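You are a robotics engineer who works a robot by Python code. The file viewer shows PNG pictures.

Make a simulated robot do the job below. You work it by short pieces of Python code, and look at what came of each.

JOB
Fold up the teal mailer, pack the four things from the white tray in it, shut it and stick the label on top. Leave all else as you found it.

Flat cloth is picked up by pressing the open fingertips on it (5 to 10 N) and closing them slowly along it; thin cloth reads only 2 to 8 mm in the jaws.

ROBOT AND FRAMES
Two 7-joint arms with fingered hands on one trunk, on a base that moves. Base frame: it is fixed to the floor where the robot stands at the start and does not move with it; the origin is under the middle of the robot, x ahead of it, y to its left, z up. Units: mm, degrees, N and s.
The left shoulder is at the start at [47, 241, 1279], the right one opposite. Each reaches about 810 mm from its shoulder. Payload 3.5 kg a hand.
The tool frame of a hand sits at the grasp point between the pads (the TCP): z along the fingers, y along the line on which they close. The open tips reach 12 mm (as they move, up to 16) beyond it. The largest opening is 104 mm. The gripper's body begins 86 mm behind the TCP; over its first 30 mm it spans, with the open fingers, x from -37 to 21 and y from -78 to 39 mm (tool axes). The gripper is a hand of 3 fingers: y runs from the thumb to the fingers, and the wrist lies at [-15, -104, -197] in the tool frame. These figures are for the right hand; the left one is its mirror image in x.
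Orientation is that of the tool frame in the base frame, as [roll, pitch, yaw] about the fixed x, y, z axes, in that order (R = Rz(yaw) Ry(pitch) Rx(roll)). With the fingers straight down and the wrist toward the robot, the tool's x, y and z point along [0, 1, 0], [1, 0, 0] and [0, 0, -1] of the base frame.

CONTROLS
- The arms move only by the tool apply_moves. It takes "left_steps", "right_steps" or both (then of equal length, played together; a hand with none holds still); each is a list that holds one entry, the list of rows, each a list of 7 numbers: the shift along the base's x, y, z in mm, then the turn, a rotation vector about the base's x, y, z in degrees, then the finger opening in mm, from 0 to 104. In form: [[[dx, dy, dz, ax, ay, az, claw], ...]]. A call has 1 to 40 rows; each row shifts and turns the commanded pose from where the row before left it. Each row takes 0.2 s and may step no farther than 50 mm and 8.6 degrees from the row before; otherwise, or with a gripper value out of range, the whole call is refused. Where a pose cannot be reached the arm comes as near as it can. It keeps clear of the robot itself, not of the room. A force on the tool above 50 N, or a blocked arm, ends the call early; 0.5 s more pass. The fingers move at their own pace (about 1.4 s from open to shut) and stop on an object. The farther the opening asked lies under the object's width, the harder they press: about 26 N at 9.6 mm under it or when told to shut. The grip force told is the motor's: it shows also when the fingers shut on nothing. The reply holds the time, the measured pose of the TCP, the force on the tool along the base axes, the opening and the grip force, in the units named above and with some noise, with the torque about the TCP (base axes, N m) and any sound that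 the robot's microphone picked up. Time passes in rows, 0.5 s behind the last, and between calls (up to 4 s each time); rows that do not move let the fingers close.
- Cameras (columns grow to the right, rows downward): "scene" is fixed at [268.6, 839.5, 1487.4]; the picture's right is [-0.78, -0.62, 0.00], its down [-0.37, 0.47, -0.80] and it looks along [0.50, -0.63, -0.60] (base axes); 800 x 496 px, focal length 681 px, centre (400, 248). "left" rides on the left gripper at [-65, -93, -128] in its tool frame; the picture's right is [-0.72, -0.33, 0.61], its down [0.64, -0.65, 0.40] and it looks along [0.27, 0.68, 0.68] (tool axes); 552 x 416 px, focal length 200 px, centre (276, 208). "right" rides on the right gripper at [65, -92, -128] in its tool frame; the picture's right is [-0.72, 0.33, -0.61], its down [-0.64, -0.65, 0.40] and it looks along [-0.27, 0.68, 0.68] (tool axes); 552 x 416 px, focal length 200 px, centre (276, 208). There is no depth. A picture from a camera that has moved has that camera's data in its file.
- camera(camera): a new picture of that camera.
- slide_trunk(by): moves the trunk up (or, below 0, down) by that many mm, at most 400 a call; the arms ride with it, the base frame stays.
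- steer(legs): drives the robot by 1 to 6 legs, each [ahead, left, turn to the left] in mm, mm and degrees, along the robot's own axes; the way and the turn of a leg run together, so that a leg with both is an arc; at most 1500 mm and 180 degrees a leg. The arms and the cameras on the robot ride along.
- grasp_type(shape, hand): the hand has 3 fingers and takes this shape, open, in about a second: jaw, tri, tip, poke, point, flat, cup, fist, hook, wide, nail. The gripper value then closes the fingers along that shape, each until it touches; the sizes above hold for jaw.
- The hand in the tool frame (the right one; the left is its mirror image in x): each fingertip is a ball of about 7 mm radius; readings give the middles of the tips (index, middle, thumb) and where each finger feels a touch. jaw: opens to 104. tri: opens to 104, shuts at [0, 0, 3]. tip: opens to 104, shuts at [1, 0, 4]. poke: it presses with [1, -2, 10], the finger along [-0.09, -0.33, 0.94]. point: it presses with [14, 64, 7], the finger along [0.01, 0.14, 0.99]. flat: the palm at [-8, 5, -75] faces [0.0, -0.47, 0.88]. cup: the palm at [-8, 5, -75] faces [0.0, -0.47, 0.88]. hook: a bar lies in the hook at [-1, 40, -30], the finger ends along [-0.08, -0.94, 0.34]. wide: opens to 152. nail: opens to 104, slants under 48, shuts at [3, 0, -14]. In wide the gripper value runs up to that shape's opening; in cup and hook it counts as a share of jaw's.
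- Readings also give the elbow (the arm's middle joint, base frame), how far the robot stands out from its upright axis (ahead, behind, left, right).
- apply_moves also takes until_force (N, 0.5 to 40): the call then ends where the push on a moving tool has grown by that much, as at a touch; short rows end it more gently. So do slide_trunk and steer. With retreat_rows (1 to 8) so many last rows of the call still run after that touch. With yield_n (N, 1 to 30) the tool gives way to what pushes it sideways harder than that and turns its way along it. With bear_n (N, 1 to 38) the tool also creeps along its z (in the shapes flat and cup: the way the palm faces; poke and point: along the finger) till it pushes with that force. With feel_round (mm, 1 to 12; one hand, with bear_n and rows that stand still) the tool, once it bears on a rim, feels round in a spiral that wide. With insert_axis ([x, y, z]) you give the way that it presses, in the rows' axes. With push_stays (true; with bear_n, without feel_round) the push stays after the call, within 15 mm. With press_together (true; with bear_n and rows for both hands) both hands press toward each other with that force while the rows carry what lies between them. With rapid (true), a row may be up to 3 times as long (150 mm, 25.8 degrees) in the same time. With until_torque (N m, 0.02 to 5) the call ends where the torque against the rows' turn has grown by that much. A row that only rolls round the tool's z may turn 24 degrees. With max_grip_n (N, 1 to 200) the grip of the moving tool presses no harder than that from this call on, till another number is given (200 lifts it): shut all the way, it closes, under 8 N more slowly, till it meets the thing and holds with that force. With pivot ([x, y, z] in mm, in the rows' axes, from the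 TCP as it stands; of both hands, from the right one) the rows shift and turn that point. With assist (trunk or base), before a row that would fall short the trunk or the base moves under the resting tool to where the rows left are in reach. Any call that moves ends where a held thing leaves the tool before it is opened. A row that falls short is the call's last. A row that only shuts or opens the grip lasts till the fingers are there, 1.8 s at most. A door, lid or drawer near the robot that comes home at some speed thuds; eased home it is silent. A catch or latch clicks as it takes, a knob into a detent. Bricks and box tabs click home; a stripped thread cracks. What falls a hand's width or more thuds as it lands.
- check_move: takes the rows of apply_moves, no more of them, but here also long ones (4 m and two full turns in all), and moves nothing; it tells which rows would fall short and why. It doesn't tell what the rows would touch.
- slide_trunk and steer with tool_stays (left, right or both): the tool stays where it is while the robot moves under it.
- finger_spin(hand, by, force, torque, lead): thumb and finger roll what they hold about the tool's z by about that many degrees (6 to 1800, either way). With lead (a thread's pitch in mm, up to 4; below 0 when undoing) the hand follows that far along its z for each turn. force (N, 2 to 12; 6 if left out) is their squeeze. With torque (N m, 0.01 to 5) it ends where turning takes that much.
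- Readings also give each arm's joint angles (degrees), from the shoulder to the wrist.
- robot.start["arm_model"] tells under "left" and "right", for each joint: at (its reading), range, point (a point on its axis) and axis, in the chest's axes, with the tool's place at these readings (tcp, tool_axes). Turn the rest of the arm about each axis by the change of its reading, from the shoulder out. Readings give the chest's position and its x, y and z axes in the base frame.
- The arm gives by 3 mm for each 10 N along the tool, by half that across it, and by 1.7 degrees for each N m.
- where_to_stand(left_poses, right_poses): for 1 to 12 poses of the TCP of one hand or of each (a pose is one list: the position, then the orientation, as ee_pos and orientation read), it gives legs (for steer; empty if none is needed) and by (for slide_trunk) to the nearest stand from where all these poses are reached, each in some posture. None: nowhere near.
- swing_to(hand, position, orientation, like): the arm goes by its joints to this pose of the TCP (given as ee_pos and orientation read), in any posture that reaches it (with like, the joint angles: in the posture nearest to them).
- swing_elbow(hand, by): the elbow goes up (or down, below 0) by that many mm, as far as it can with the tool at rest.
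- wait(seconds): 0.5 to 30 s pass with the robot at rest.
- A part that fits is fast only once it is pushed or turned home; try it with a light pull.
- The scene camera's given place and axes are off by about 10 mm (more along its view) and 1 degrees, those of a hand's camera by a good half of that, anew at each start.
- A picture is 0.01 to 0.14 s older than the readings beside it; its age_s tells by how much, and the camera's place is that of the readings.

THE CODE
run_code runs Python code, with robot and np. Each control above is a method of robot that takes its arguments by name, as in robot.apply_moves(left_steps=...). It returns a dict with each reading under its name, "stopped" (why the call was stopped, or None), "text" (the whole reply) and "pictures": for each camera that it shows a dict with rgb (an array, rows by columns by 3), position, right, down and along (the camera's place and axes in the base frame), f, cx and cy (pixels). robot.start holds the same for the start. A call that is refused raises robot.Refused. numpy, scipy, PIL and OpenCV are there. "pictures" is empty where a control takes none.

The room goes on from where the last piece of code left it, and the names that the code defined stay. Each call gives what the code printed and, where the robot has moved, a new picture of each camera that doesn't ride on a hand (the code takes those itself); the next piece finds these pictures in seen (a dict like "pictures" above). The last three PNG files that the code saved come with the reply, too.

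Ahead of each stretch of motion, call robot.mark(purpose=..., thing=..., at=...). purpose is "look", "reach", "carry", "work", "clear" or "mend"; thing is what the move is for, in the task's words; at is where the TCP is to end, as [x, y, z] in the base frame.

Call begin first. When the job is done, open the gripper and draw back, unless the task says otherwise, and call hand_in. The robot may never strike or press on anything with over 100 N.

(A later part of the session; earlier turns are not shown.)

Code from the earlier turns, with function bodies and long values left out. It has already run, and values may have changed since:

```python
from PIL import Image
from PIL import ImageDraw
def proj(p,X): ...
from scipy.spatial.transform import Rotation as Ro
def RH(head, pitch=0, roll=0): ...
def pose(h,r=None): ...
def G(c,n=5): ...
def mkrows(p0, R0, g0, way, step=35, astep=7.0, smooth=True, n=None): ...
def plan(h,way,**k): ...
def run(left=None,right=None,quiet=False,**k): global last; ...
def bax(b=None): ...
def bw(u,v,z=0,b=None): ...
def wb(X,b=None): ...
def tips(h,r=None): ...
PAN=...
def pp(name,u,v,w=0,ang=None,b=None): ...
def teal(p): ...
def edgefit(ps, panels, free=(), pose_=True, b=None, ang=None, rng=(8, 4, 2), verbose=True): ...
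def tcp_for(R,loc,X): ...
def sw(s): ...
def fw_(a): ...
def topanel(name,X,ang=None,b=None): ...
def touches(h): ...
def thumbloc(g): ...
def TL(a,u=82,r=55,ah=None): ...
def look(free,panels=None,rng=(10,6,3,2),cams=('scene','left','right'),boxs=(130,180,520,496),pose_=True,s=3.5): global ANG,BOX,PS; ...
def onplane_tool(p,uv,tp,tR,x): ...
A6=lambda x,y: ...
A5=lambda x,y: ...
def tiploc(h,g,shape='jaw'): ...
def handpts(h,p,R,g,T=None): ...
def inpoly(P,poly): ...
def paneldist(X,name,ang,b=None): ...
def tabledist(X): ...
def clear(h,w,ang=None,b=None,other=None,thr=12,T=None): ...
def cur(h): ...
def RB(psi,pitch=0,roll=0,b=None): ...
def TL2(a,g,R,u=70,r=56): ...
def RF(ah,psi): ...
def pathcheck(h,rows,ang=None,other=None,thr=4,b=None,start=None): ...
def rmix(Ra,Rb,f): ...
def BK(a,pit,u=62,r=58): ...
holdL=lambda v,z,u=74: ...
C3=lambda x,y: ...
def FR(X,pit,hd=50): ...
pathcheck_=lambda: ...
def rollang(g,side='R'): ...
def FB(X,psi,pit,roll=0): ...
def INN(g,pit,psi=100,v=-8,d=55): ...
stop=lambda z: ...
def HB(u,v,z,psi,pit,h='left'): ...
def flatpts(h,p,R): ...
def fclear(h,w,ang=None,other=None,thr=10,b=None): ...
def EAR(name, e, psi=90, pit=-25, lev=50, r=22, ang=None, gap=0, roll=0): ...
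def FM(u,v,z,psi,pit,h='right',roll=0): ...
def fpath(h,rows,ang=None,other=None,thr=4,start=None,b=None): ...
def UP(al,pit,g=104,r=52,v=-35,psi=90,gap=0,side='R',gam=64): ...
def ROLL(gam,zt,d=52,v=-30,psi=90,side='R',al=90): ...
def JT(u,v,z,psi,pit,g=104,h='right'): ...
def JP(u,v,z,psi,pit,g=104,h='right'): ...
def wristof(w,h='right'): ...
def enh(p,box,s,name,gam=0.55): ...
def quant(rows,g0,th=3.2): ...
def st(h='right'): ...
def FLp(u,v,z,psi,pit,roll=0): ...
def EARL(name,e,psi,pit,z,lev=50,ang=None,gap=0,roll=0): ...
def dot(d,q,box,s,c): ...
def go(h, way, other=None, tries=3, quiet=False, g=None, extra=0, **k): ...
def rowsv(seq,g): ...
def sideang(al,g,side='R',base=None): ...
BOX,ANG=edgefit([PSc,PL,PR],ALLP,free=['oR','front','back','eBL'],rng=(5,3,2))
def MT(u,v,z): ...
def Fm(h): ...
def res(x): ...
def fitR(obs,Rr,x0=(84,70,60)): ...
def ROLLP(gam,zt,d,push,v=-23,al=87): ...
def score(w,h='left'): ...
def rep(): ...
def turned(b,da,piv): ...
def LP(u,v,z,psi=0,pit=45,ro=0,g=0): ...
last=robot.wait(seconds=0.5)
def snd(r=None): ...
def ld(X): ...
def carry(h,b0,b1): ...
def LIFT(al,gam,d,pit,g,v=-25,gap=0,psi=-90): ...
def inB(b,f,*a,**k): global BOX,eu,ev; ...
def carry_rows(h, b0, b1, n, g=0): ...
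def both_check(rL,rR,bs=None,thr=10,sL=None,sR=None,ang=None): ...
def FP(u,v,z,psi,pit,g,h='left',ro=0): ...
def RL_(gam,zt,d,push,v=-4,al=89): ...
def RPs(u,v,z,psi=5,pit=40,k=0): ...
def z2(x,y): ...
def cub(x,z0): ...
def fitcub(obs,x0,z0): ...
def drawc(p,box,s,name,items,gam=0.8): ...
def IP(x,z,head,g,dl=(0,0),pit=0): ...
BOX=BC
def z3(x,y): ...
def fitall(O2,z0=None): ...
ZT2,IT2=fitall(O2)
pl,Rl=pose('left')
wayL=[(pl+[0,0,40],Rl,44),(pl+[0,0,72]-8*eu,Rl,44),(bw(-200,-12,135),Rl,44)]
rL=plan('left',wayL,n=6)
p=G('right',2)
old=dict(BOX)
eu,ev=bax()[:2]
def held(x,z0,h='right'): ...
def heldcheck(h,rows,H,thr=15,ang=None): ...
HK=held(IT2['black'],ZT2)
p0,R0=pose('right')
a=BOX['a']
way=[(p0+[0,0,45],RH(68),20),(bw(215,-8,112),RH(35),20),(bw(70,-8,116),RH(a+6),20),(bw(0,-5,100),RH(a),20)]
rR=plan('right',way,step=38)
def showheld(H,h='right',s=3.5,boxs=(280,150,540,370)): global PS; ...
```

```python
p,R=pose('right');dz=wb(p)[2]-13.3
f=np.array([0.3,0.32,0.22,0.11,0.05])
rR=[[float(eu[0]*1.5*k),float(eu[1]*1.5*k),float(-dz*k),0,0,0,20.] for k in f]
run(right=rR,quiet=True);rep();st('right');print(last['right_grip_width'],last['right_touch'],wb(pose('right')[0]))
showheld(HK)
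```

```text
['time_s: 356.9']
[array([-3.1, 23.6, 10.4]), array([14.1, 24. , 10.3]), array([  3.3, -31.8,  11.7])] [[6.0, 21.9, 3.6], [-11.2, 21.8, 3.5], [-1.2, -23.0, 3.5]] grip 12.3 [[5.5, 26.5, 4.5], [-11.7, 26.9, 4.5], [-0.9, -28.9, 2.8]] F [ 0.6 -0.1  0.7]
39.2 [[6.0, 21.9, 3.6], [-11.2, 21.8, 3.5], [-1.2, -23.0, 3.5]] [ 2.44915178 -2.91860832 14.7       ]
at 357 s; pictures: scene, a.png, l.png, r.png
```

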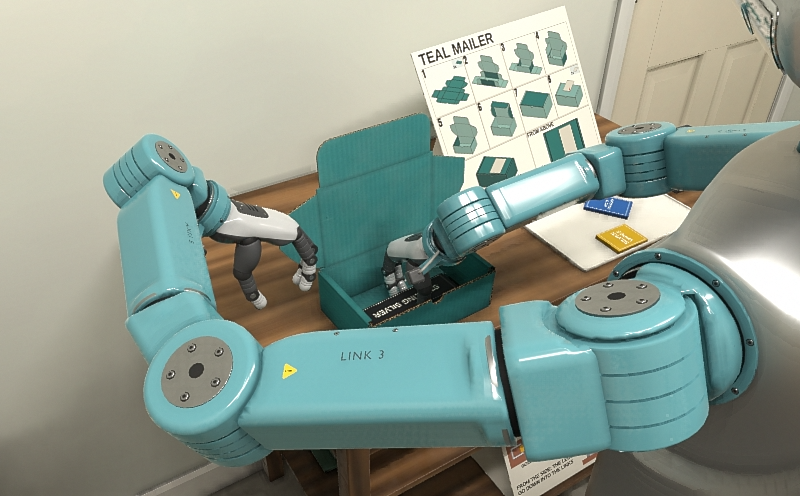

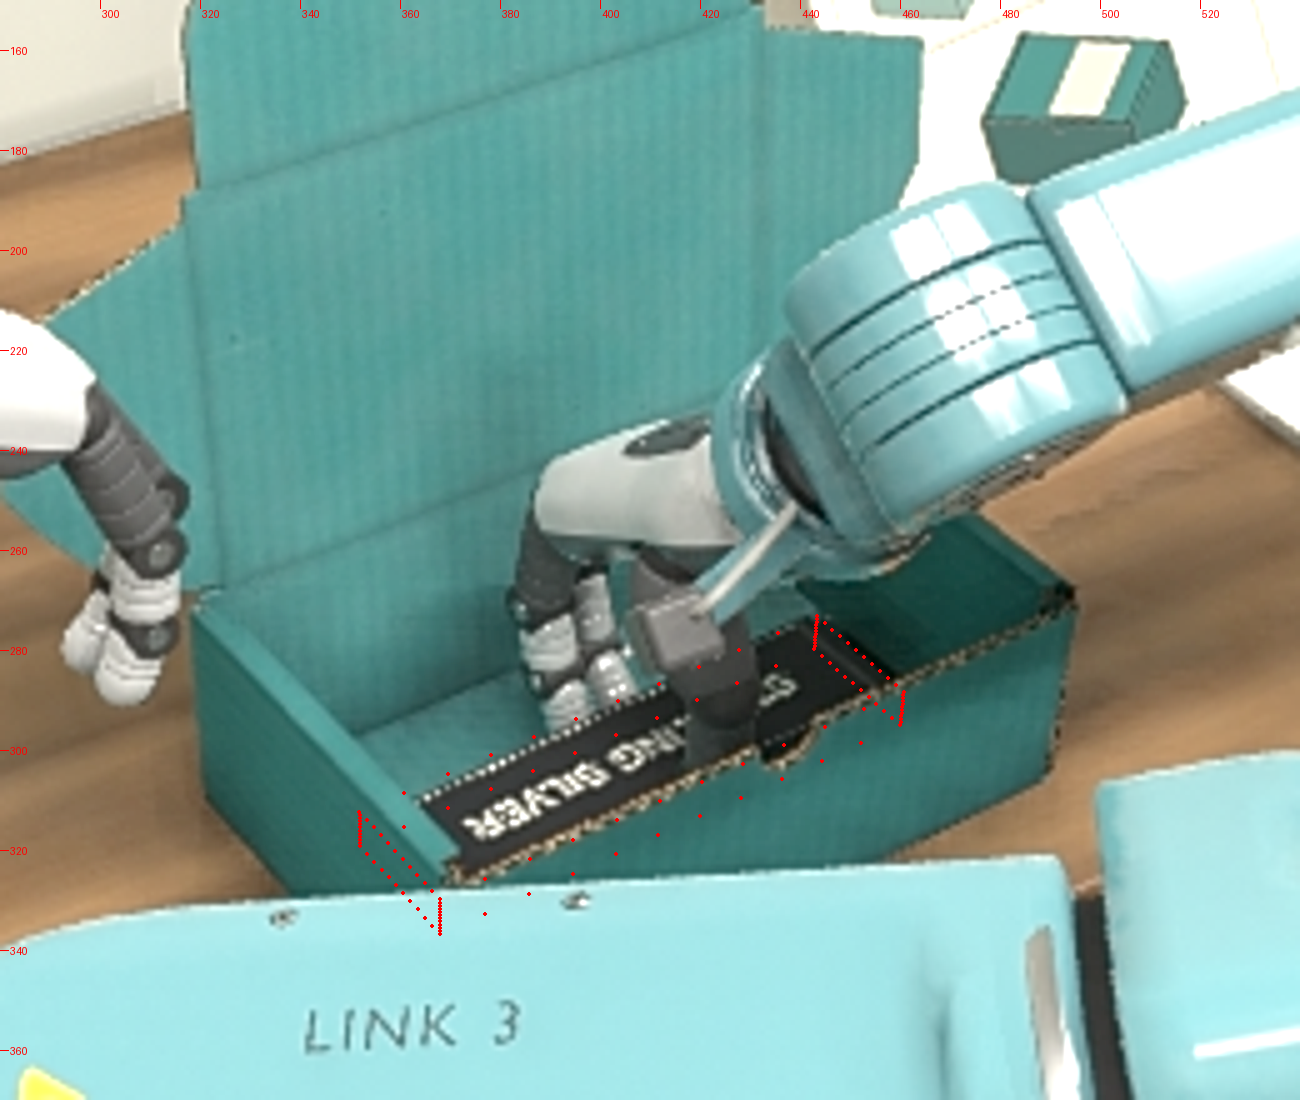

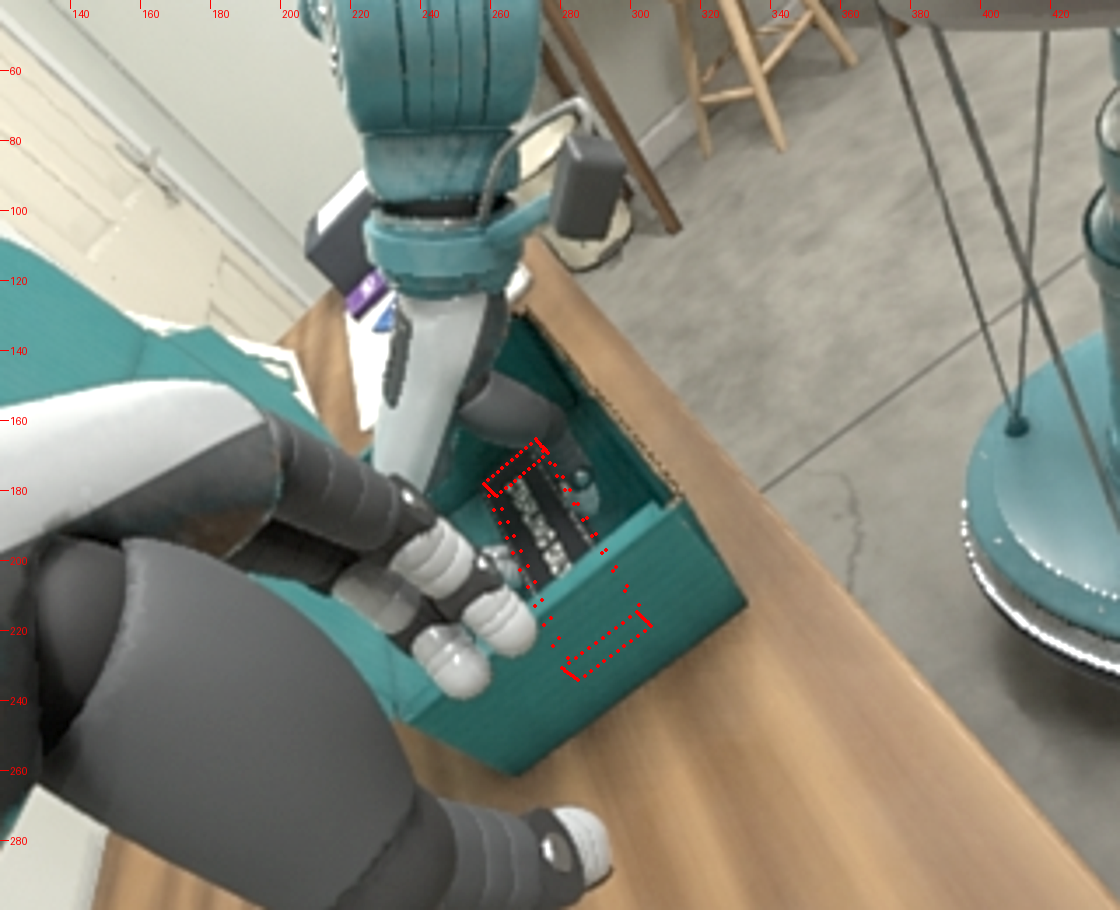

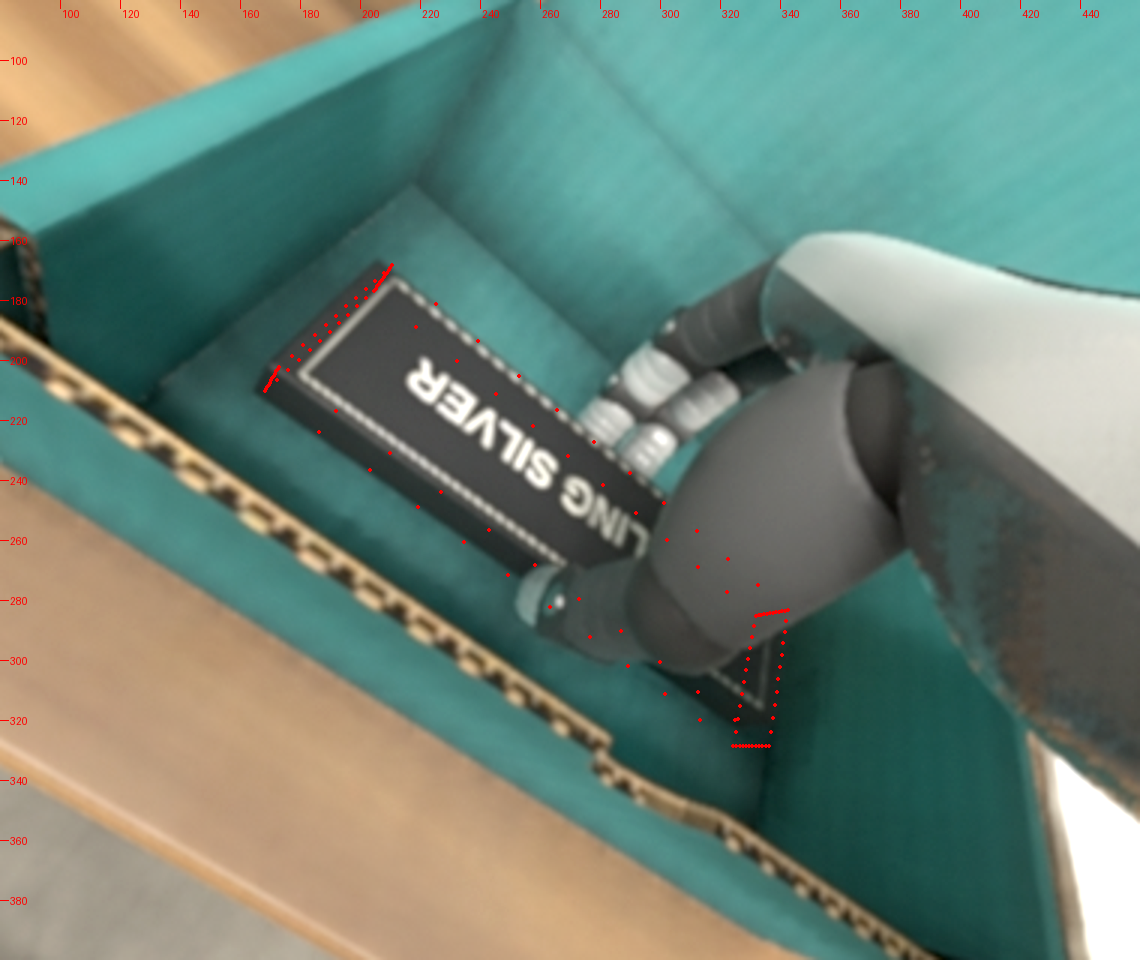

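```python
p,R=pose('right');a=BOX['a']
xy=IT2['yellow'].copy();xy[:2]+= [0.7,-1.2]
wY=IP(xy,842,71,86)
way=[(p+[0,0,45],R,60),(bw(15,-6,100),RH(a+4),62),(bw(130,-25,112),RH(a+35),74),(wY[0]+[15,55,40],RH(65),86),wY]
rR=[[0]*6+[60.]]*2+quant(mkrows(p,R,60,way,step=40),60)
rR[-1][6]=86.
print(len(rR),[r[6] for r in rR])
pathcheck('right',rR[2:],thr=12,other=(*pose('left'),44))
print(robot.check_move(right_steps=[rR])['text'])
robot.mark(purpose='clear',thing='black case',at=[float(v) for v in bw(15,-6,100)])
run(right=rR[:5],quiet=True);rep()
robot.mark(purpose='reach',thing='yellow wipes from the white tray',at=[float(v) for v in wY[0]-[0,0,27]])
run(right=rR[5:],quiet=True);rep();st('right');print(pose('right')[0],last['right_orientation'])
PS={c:G(c,2) for c in ('scene','left','right')}
its=[(IT2[k],ZT2) for k in ('yellow','blue','purple')]
drawc(PS['right'],(60,120,400,416),4,'r.png',its);drawc(PS['scene'],(480,130,720,290),6,'a.png',its)
```

```text
18 [60.0, 60.0, 60.0, 60.0, 63.70837759157639, 63.70837759157639, 68.79055681455021, 68.79055681455021, 73.87273603752404, 73.87273603752404, 77.29865686507138, 77.29865686507138, 80.68203771055961, 80.68203771055961, 84.06541855604783, 84.06541855604783, 84.06541855604783, 86.0]
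every row is in reach
right fingertips at the last pose, as now bent (base frame): [[572.0, -111.0, 837.0], [589.0, -116.0, 837.0], [561.0, -165.0, 838.0]]
['time_s: 359.4']
['time_s: 362.6']
[array([355.7, -69.1,  32.4]), array([356.4, -51.4,  32.7]), array([456.5, -66.2,  33.5])] None grip 0.0 [[6.8, 50.1, 4.1], [-10.9, 50.1, 3.9], [-0.3, -50.5, 3.2]] F [ 0.2 -0.1 -0.1]
[ 569.8 -138.8  839.9] [-179.9, 0.2, 161.0]
at 363 s; pictures: scene, r.png, a.png
```

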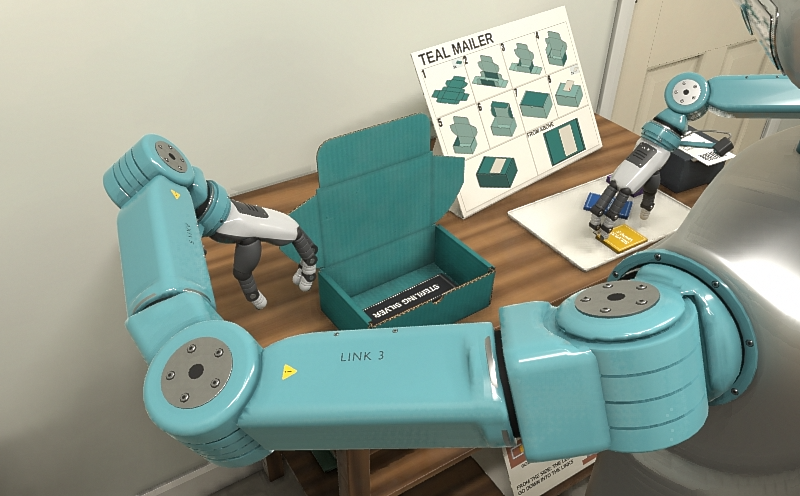

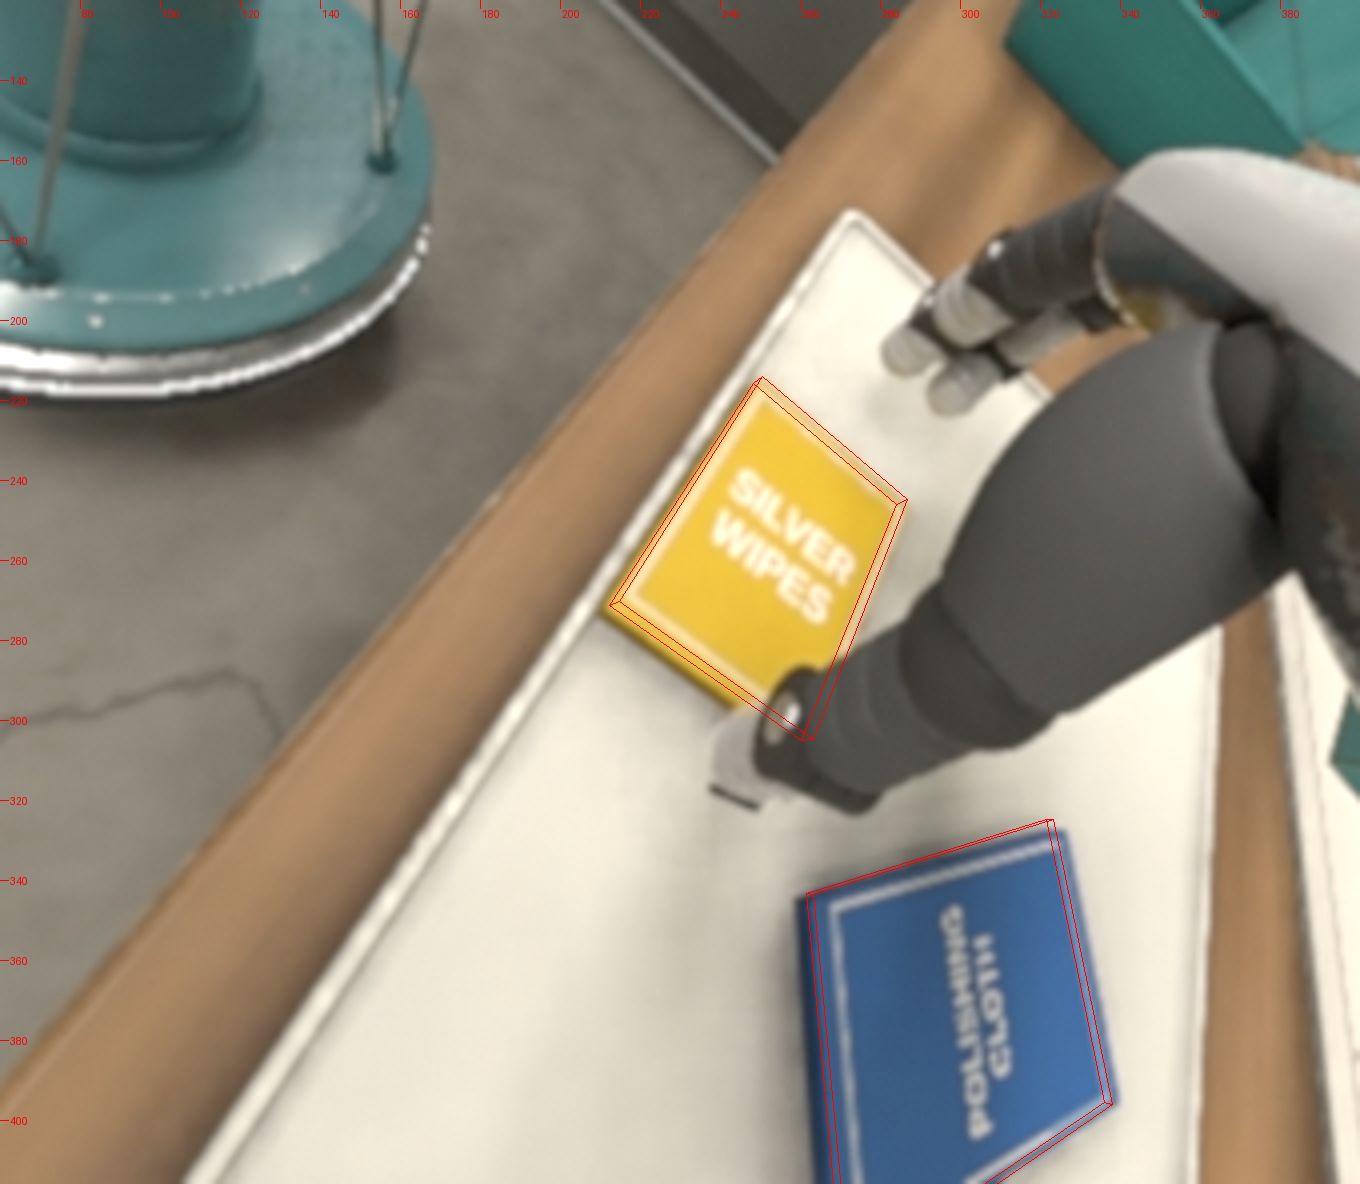

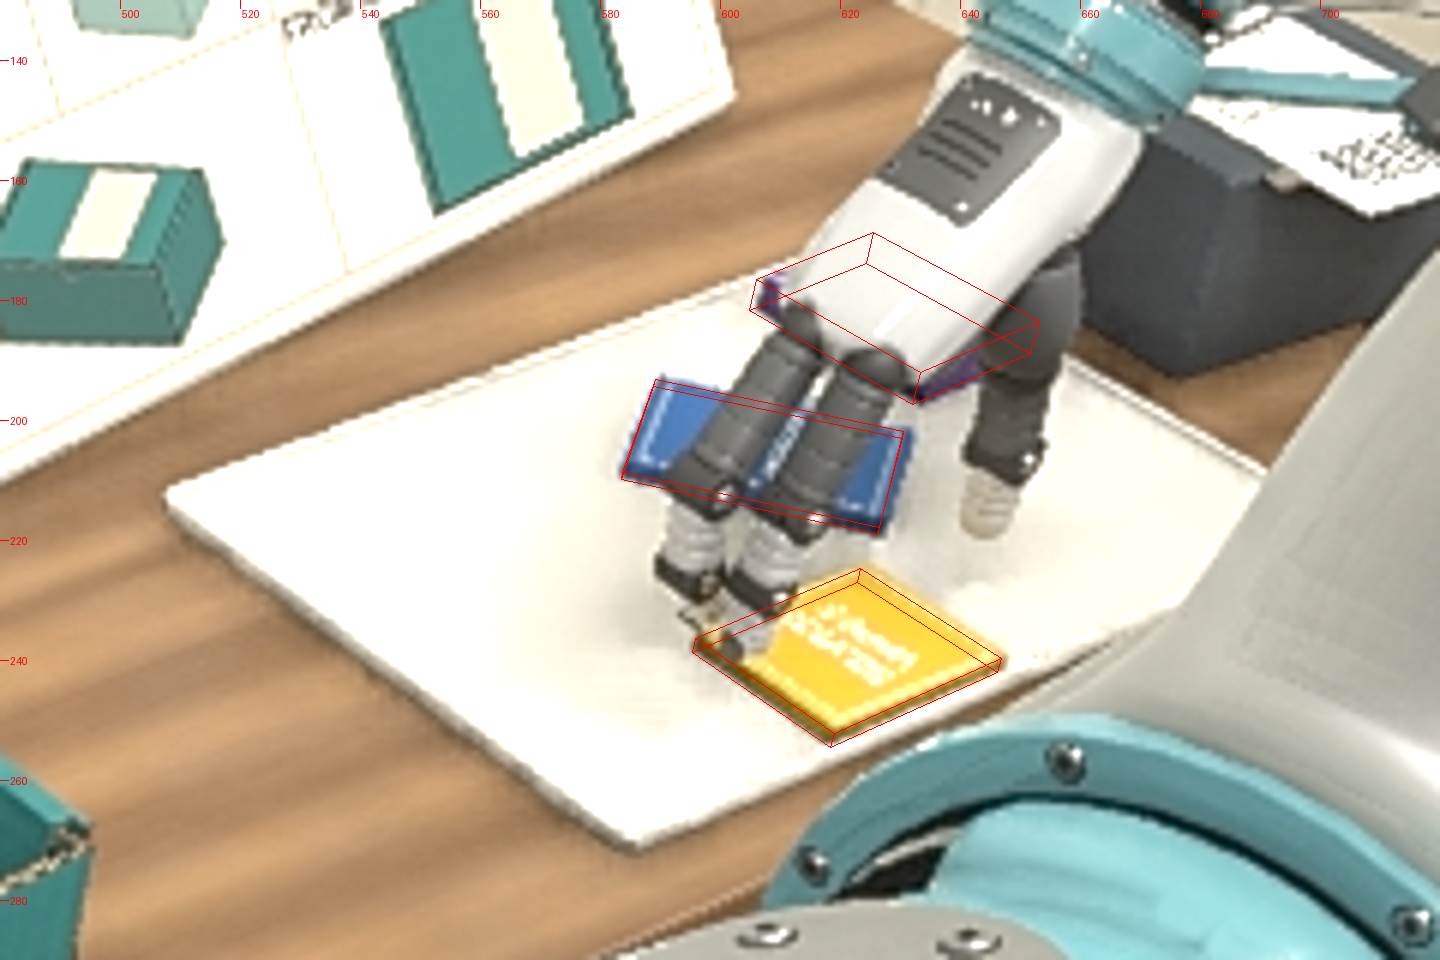

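```python
w=(np.array([569.0,-138.0,811.0]),RH(71,0.5),86)
rR=plan('right',[w],n=6)
run(right=rR,quiet=True,until_force=2.0);rep();st('right');print(pose('right')[0],last['right_orientation'],tips('right').round(1),last['right_touch'])
```

```text
['time_s: 364.6', "stopped in row 6 (right hand): the force on the tool changed by as much as was asked; the commanded pose now lies on the row's line, as far along as the tool got"]
[array([354.8, -70.5,   8.1]), array([355.6, -52.8,   8.3]), array([455.6, -67.6,   8.2])] [None, [-9.0, 51.6, 12.5], None] grip 0.0 [[6.8, 50.1, 4.1], [-10.9, 50.1, 3.9], [-0.3, -50.5, 3.2]] F [ 1.  -0.5 -0.1]
[ 568.7 -137.6  815.1] [179.5, 0.0, 161.0] [[ 578.6  -88.   811.4]
 [ 595.3  -93.7  811.6]
 [ 552.6 -185.4  811.5]] [None, [-9.0, 51.6, 12.5], None]
at 365 s; pictures: scene
```

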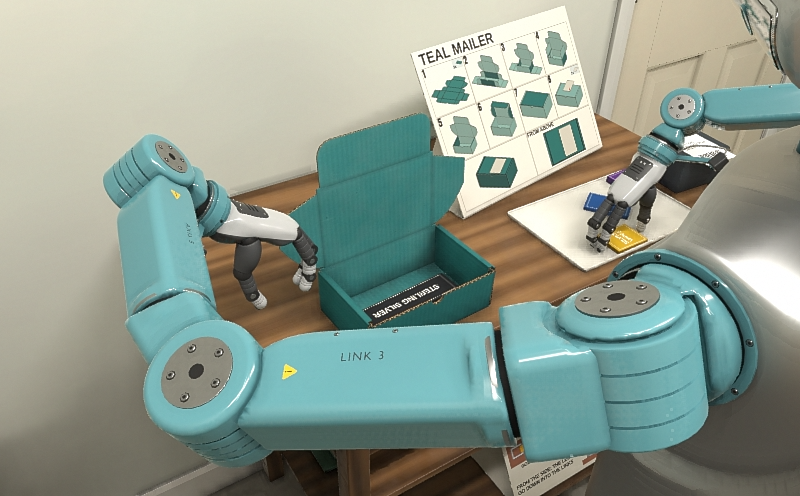

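```python
run(right=[[0]*6+[50.]]*2,quiet=True,max_grip_n=8);rep();st('right');print(last['right_grip_width'],pose('right')[0],tips('right').round(1),last['right_touch'])
p=G('right',2);enh(p,(160,150,360,350),6,'r.png',0.8)
```

```text
['time_s: 365.8']
[array([363.1, -69.9,   8.9]), array([363.2, -53.3,   8.8]), array([442. , -68.4,   9.9])] [[5.9, 34.6, 3.7], [-9.5, 35.9, 5.8], [0.5, -35.0, 4.4]] grip 8.3 [[5.6, 39.8, 4.1], [-11.0, 40.4, 4.2], [0.8, -38.9, 2.5]] F [-0.3  0.7  1.2]
66.2 [ 569.1 -135.6  816. ] [[ 576.8  -96.1  812.2]
 [ 592.7 -101.   812.1]
 [ 555.7 -172.1  813.2]] [[5.9, 34.6, 3.7], [-9.5, 35.9, 5.8], [0.5, -35.0, 4.4]]
at 366 s; pictures: scene, r.png
```

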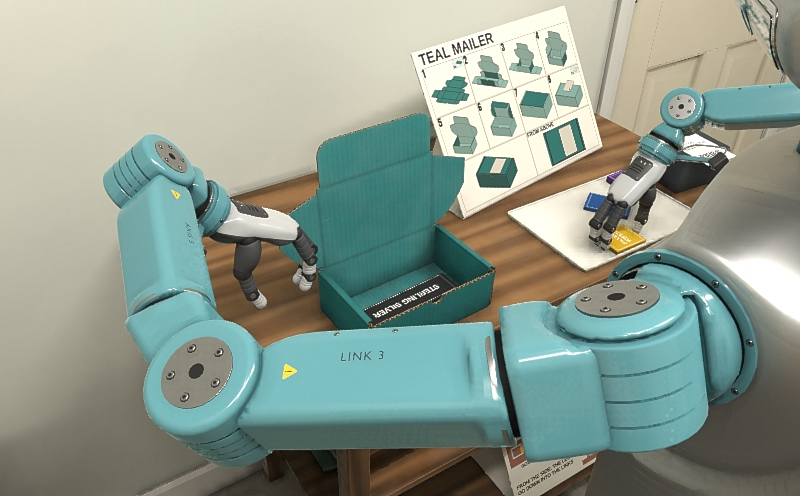

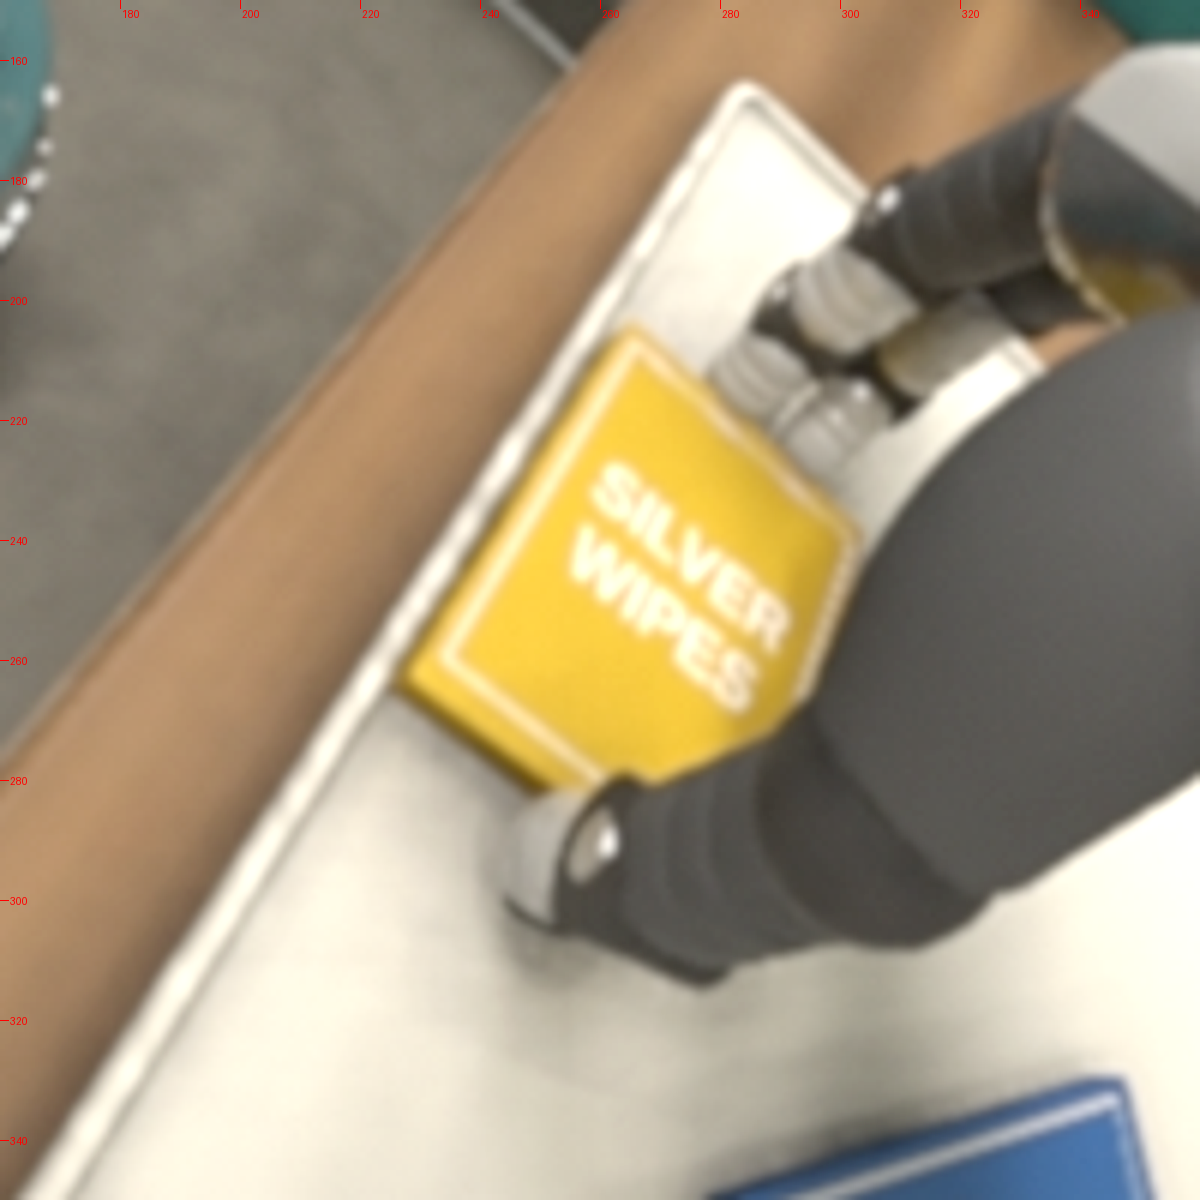

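```python
p,R=pose('right');a=BOX['a']
xY=np.array([568.6,-135.3,-19,53,70,8]);HY=held(xY,803.4)
hd=a+90
way=[(p+[0,0,14],R,50),(p+[4,12,60],R,50),(bw(150,-18,108),RH(hd,0.5),50),(bw(35,-4,106),RH(hd,0.5),50),(bw(2,-3,72),RH(hd,0.5),50),(bw(1,-3,38),RH(hd,0.5),50)]
rR=plan('right',way,step=36)
rR=rR+[[0,0,-7.,0,0,0,50.],[0,0,-3.,0,0,0,50.]]
rR=[[x*0.3 for x in rR[0][:6]]+[50.],[x*0.7 for x in rR[0][:6]]+[50.]]+rR[1:]
print(len(rR),np.round([r[:3] for r in rR[:3]],1))
pathcheck('right',[r[:6]+[70] for r in rR],thr=14,other=(*pose('left'),44));heldcheck('right',rR,HY)
t=robot.check_move(right_steps=[rR])['text'];print(t)
```

```text
18 [[ 0.3  0.8 10.9]
 [ 0.6  2.  25.5]
 [ 3.9 11.4 25.3]]
every row is in reach
right fingertips at the last pose, as now bent (base frame): [[750.0, 270.0, 827.0], [766.0, 265.0, 827.0], [732.0, 192.0, 827.0]]
at 366 s; pictures: scene
```

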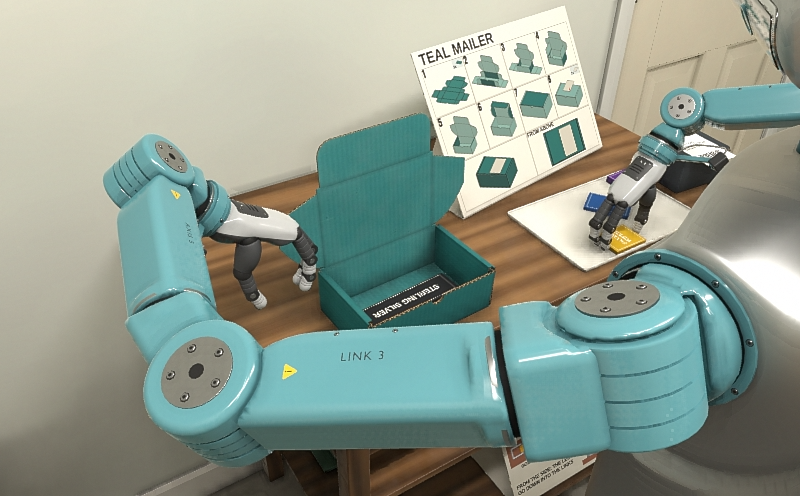

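```python
robot.mark(purpose='carry',thing='yellow wipes into the mailer',at=[float(v) for v in bw(1,-3,28)])
run(right=rR,quiet=True);rep();st('right');print(last['right_grip_width'],last['right_touch'],wb(pose('right')[0]))
showheld(HY)
```

```text
['time_s: 369.8']
[array([-36.8,  -9.2,  24.3]), array([-36.2,   7.2,  24.2]), array([44.4, -3.3, 24.7])] [[7.2, 35.3, 3.8], [-11.2, 33.6, 3.9], [0.5, -37.7, 5.9]] grip 7.8 [[5.6, 39.8, 4.1], [-10.8, 39.3, 4.2], [-0.4, -41.3, 2.9]] F [1.2 0.2 2.3]
66.3 [[7.2, 35.3, 3.8], [-11.2, 33.6, 3.9], [0.5, -37.7, 5.9]] [ 3.08914481 -3.66721297 28.        ]
at 370 s; pictures: scene, a.png, l.png, r.png
```

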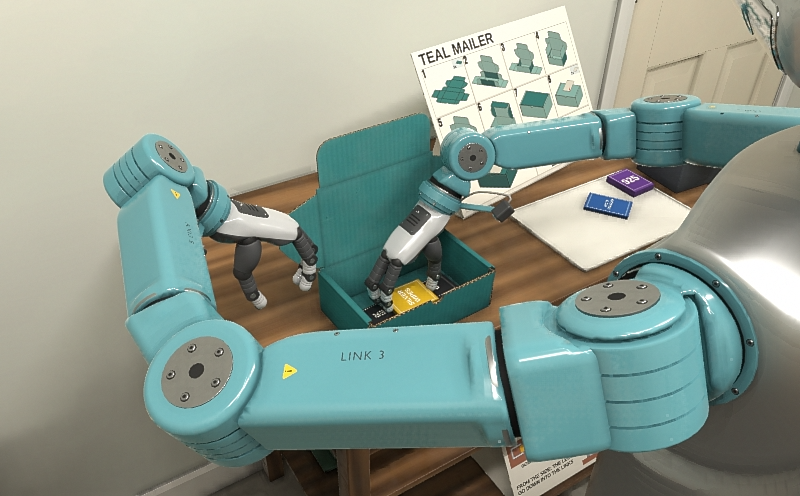

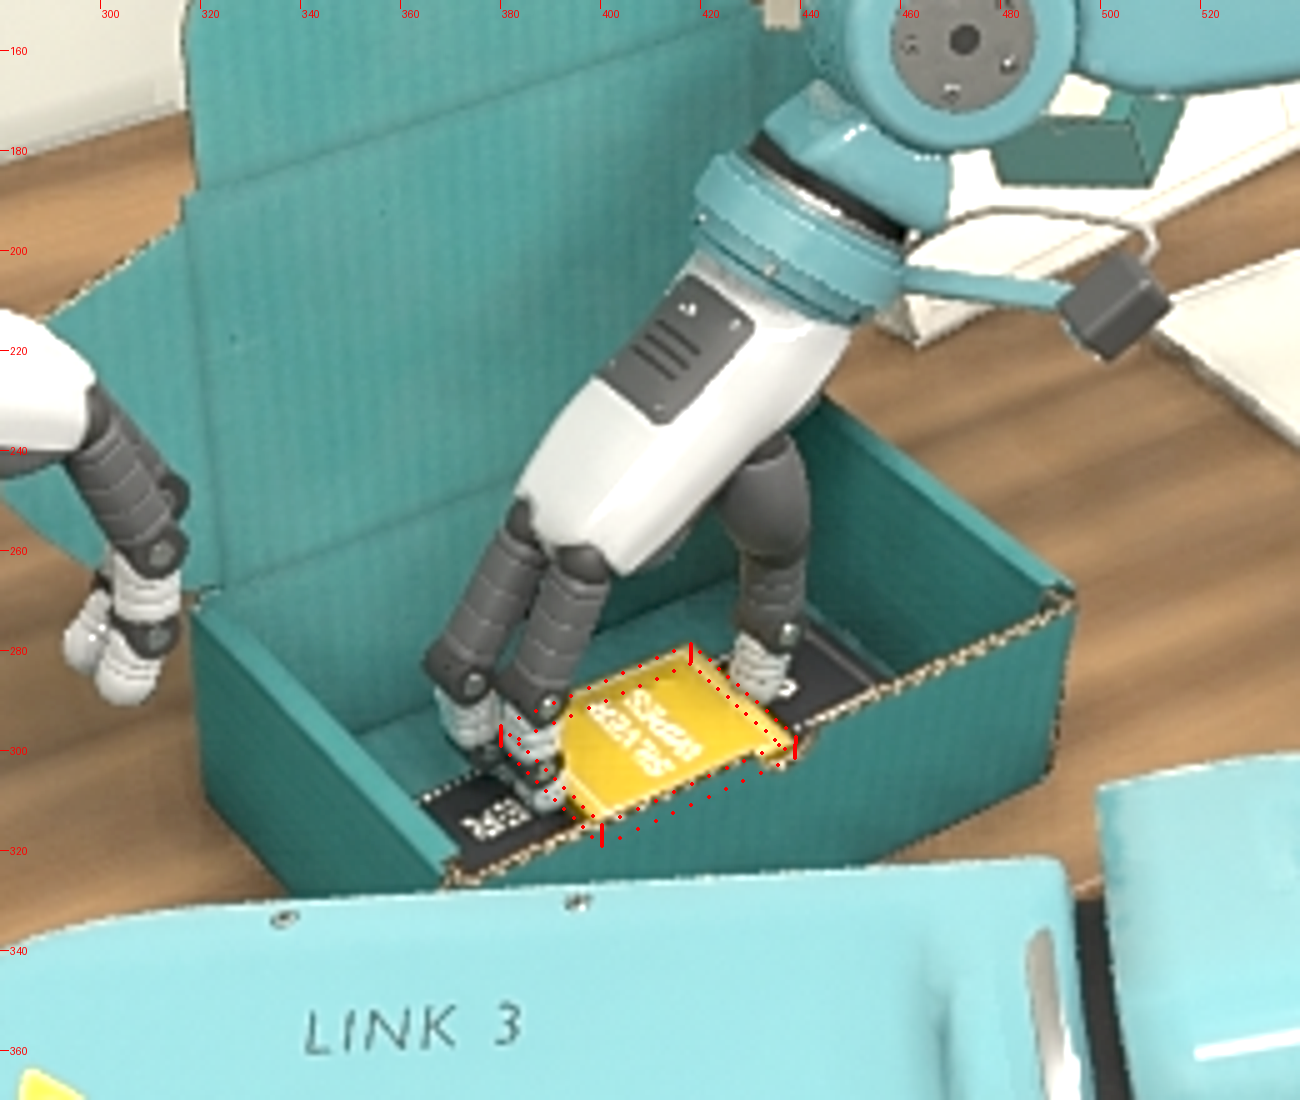

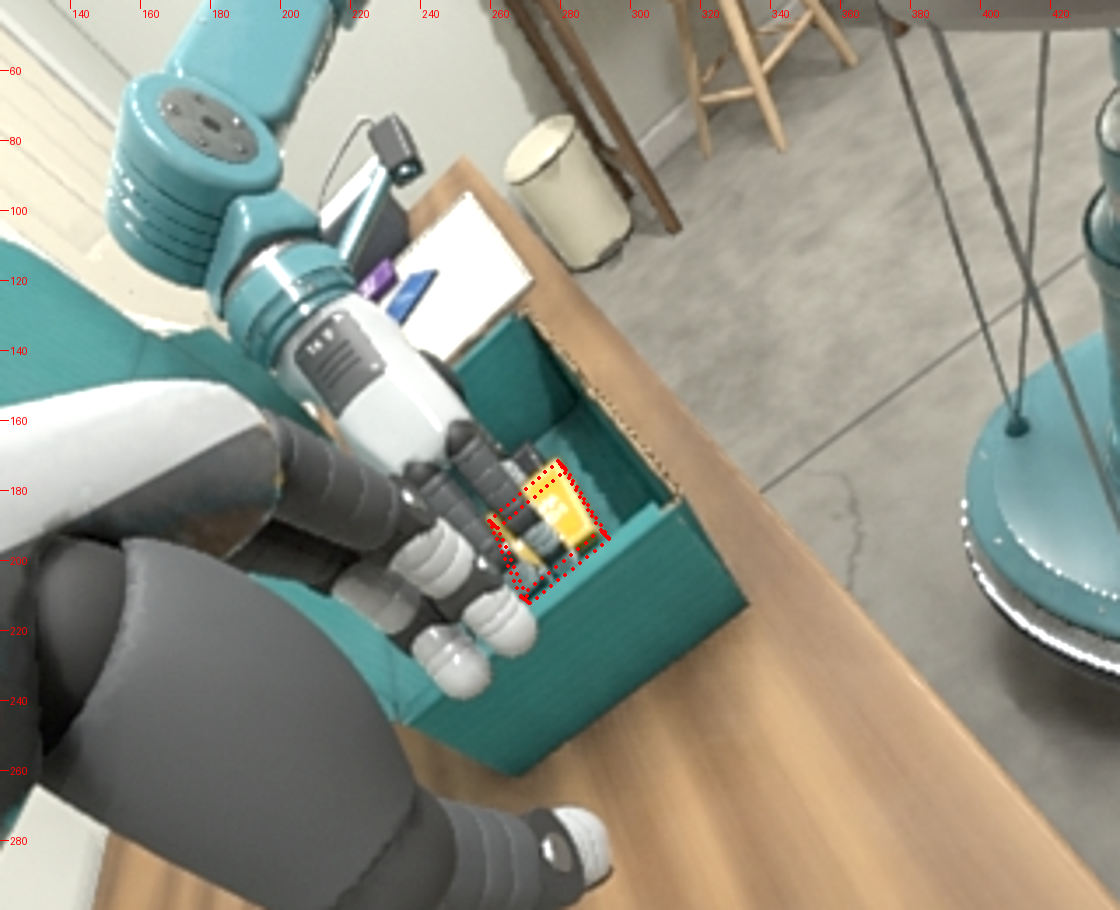

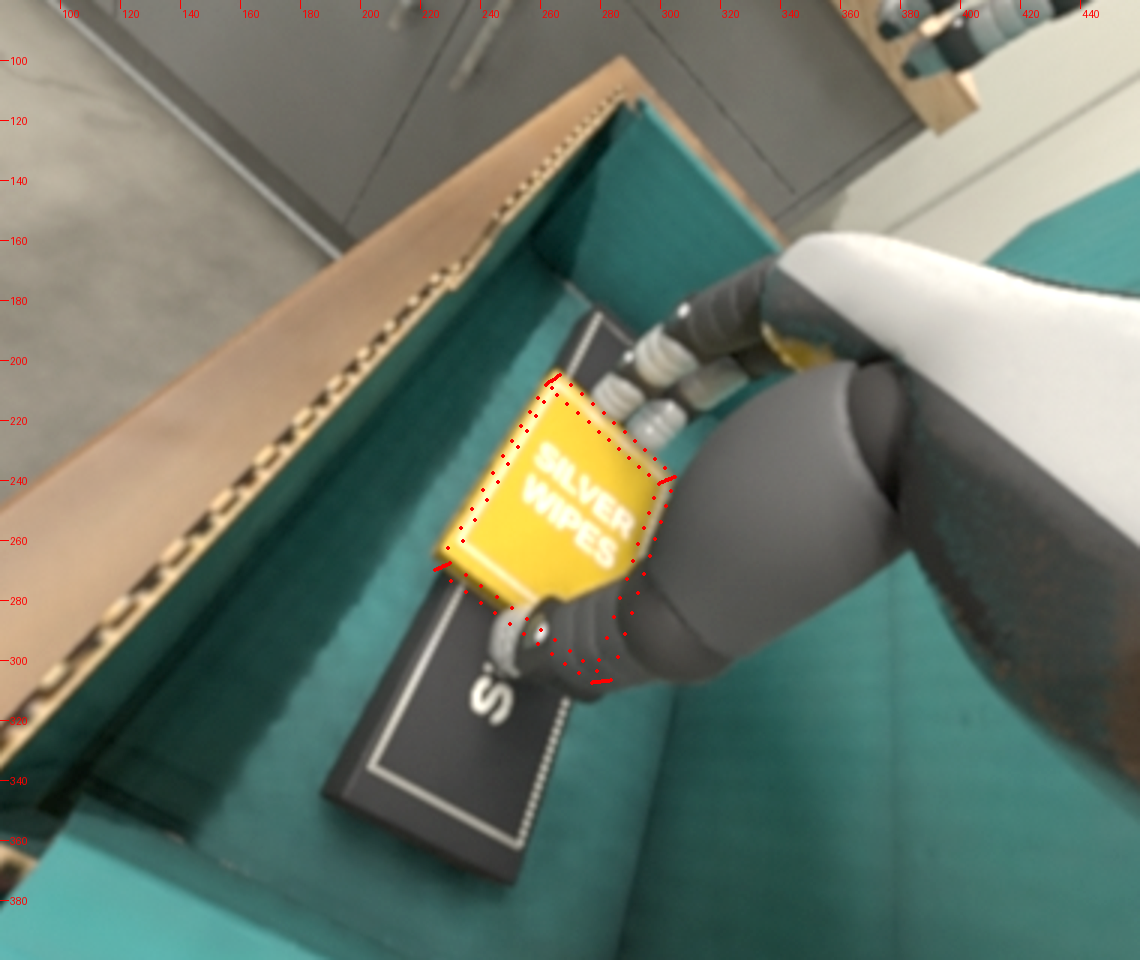

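```python
p,R=pose('right');a=BOX['a']
xB=np.array([634.6,-222.4,15.6,78,56.5,6.5])
wB=(np.array([xB[0],xB[1],838.]),RH(15.6,0.7),98)
p1=p+[0,0,1.5]
way=[(p+[0,0,42],R,84),(bw(30,-5,102),RH(hd-2),86),(bw(160,-15,112),RH(60),90),(wB[0]+[20,65,38],RH(22),98),wB]
rR=[[0,0,1.,0,0,0,84.],[0,0,0.5,0,0,0,84.]]+quant(mkrows(p1,R,84,way,step=42),84)
rR[-1][6]=rR[-2][6]=98.
print(len(rR),np.round([r[6] for r in rR]))
pathcheck('right',rR,thr=10,other=(*pose('left'),44))
t=robot.check_move(right_steps=[rR])['text'];print(t)
if 'short' not in t:
    robot.mark(purpose='reach',thing='blue polishing cloth from the white tray',at=[float(xB[0]),float(xB[1]),815.])
    run(right=rR,quiet=True);rep();st('right');print(pose('right')[0],last['right_orientation'])
    PS={c:G(c,2) for c in ('scene','left','right')}
    xP=np.array([635.4,-321.0,-17.4,68,56,13])
    its=[(xB,803.3),(xP,803.3)]
    drawc(PS['right'],(120,120,460,416),4,'r.png',its);drawc(PS['scene'],(480,130,720,290),6,'a.png',its)
```

```text
15 [84. 84. 84. 84. 87. 87. 87. 91. 91. 91. 95. 95. 95. 98. 98.]
every row is in reach
right fingertips at the last pose, as now bent (base frame): [[673.0, -206.0, 834.0], [676.0, -223.0, 834.0], [596.0, -233.0, 834.0]]
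['time_s: 373.2']
[array([434.6,  63.4,  30.5]), array([447.9,  74.1,  31. ]), array([498.1, -25.8,  30.3])] None grip 0.1 [[6.0, 54.2, 4.4], [-11.0, 56.2, 4.0], [-0.1, -55.1, 3.1]] F [-0.5  0.7 -0.2]
[ 633.5 -223.1  837.5] [179.2, 0.1, 105.7]
at 373 s; pictures: scene, r.png, a.png
```

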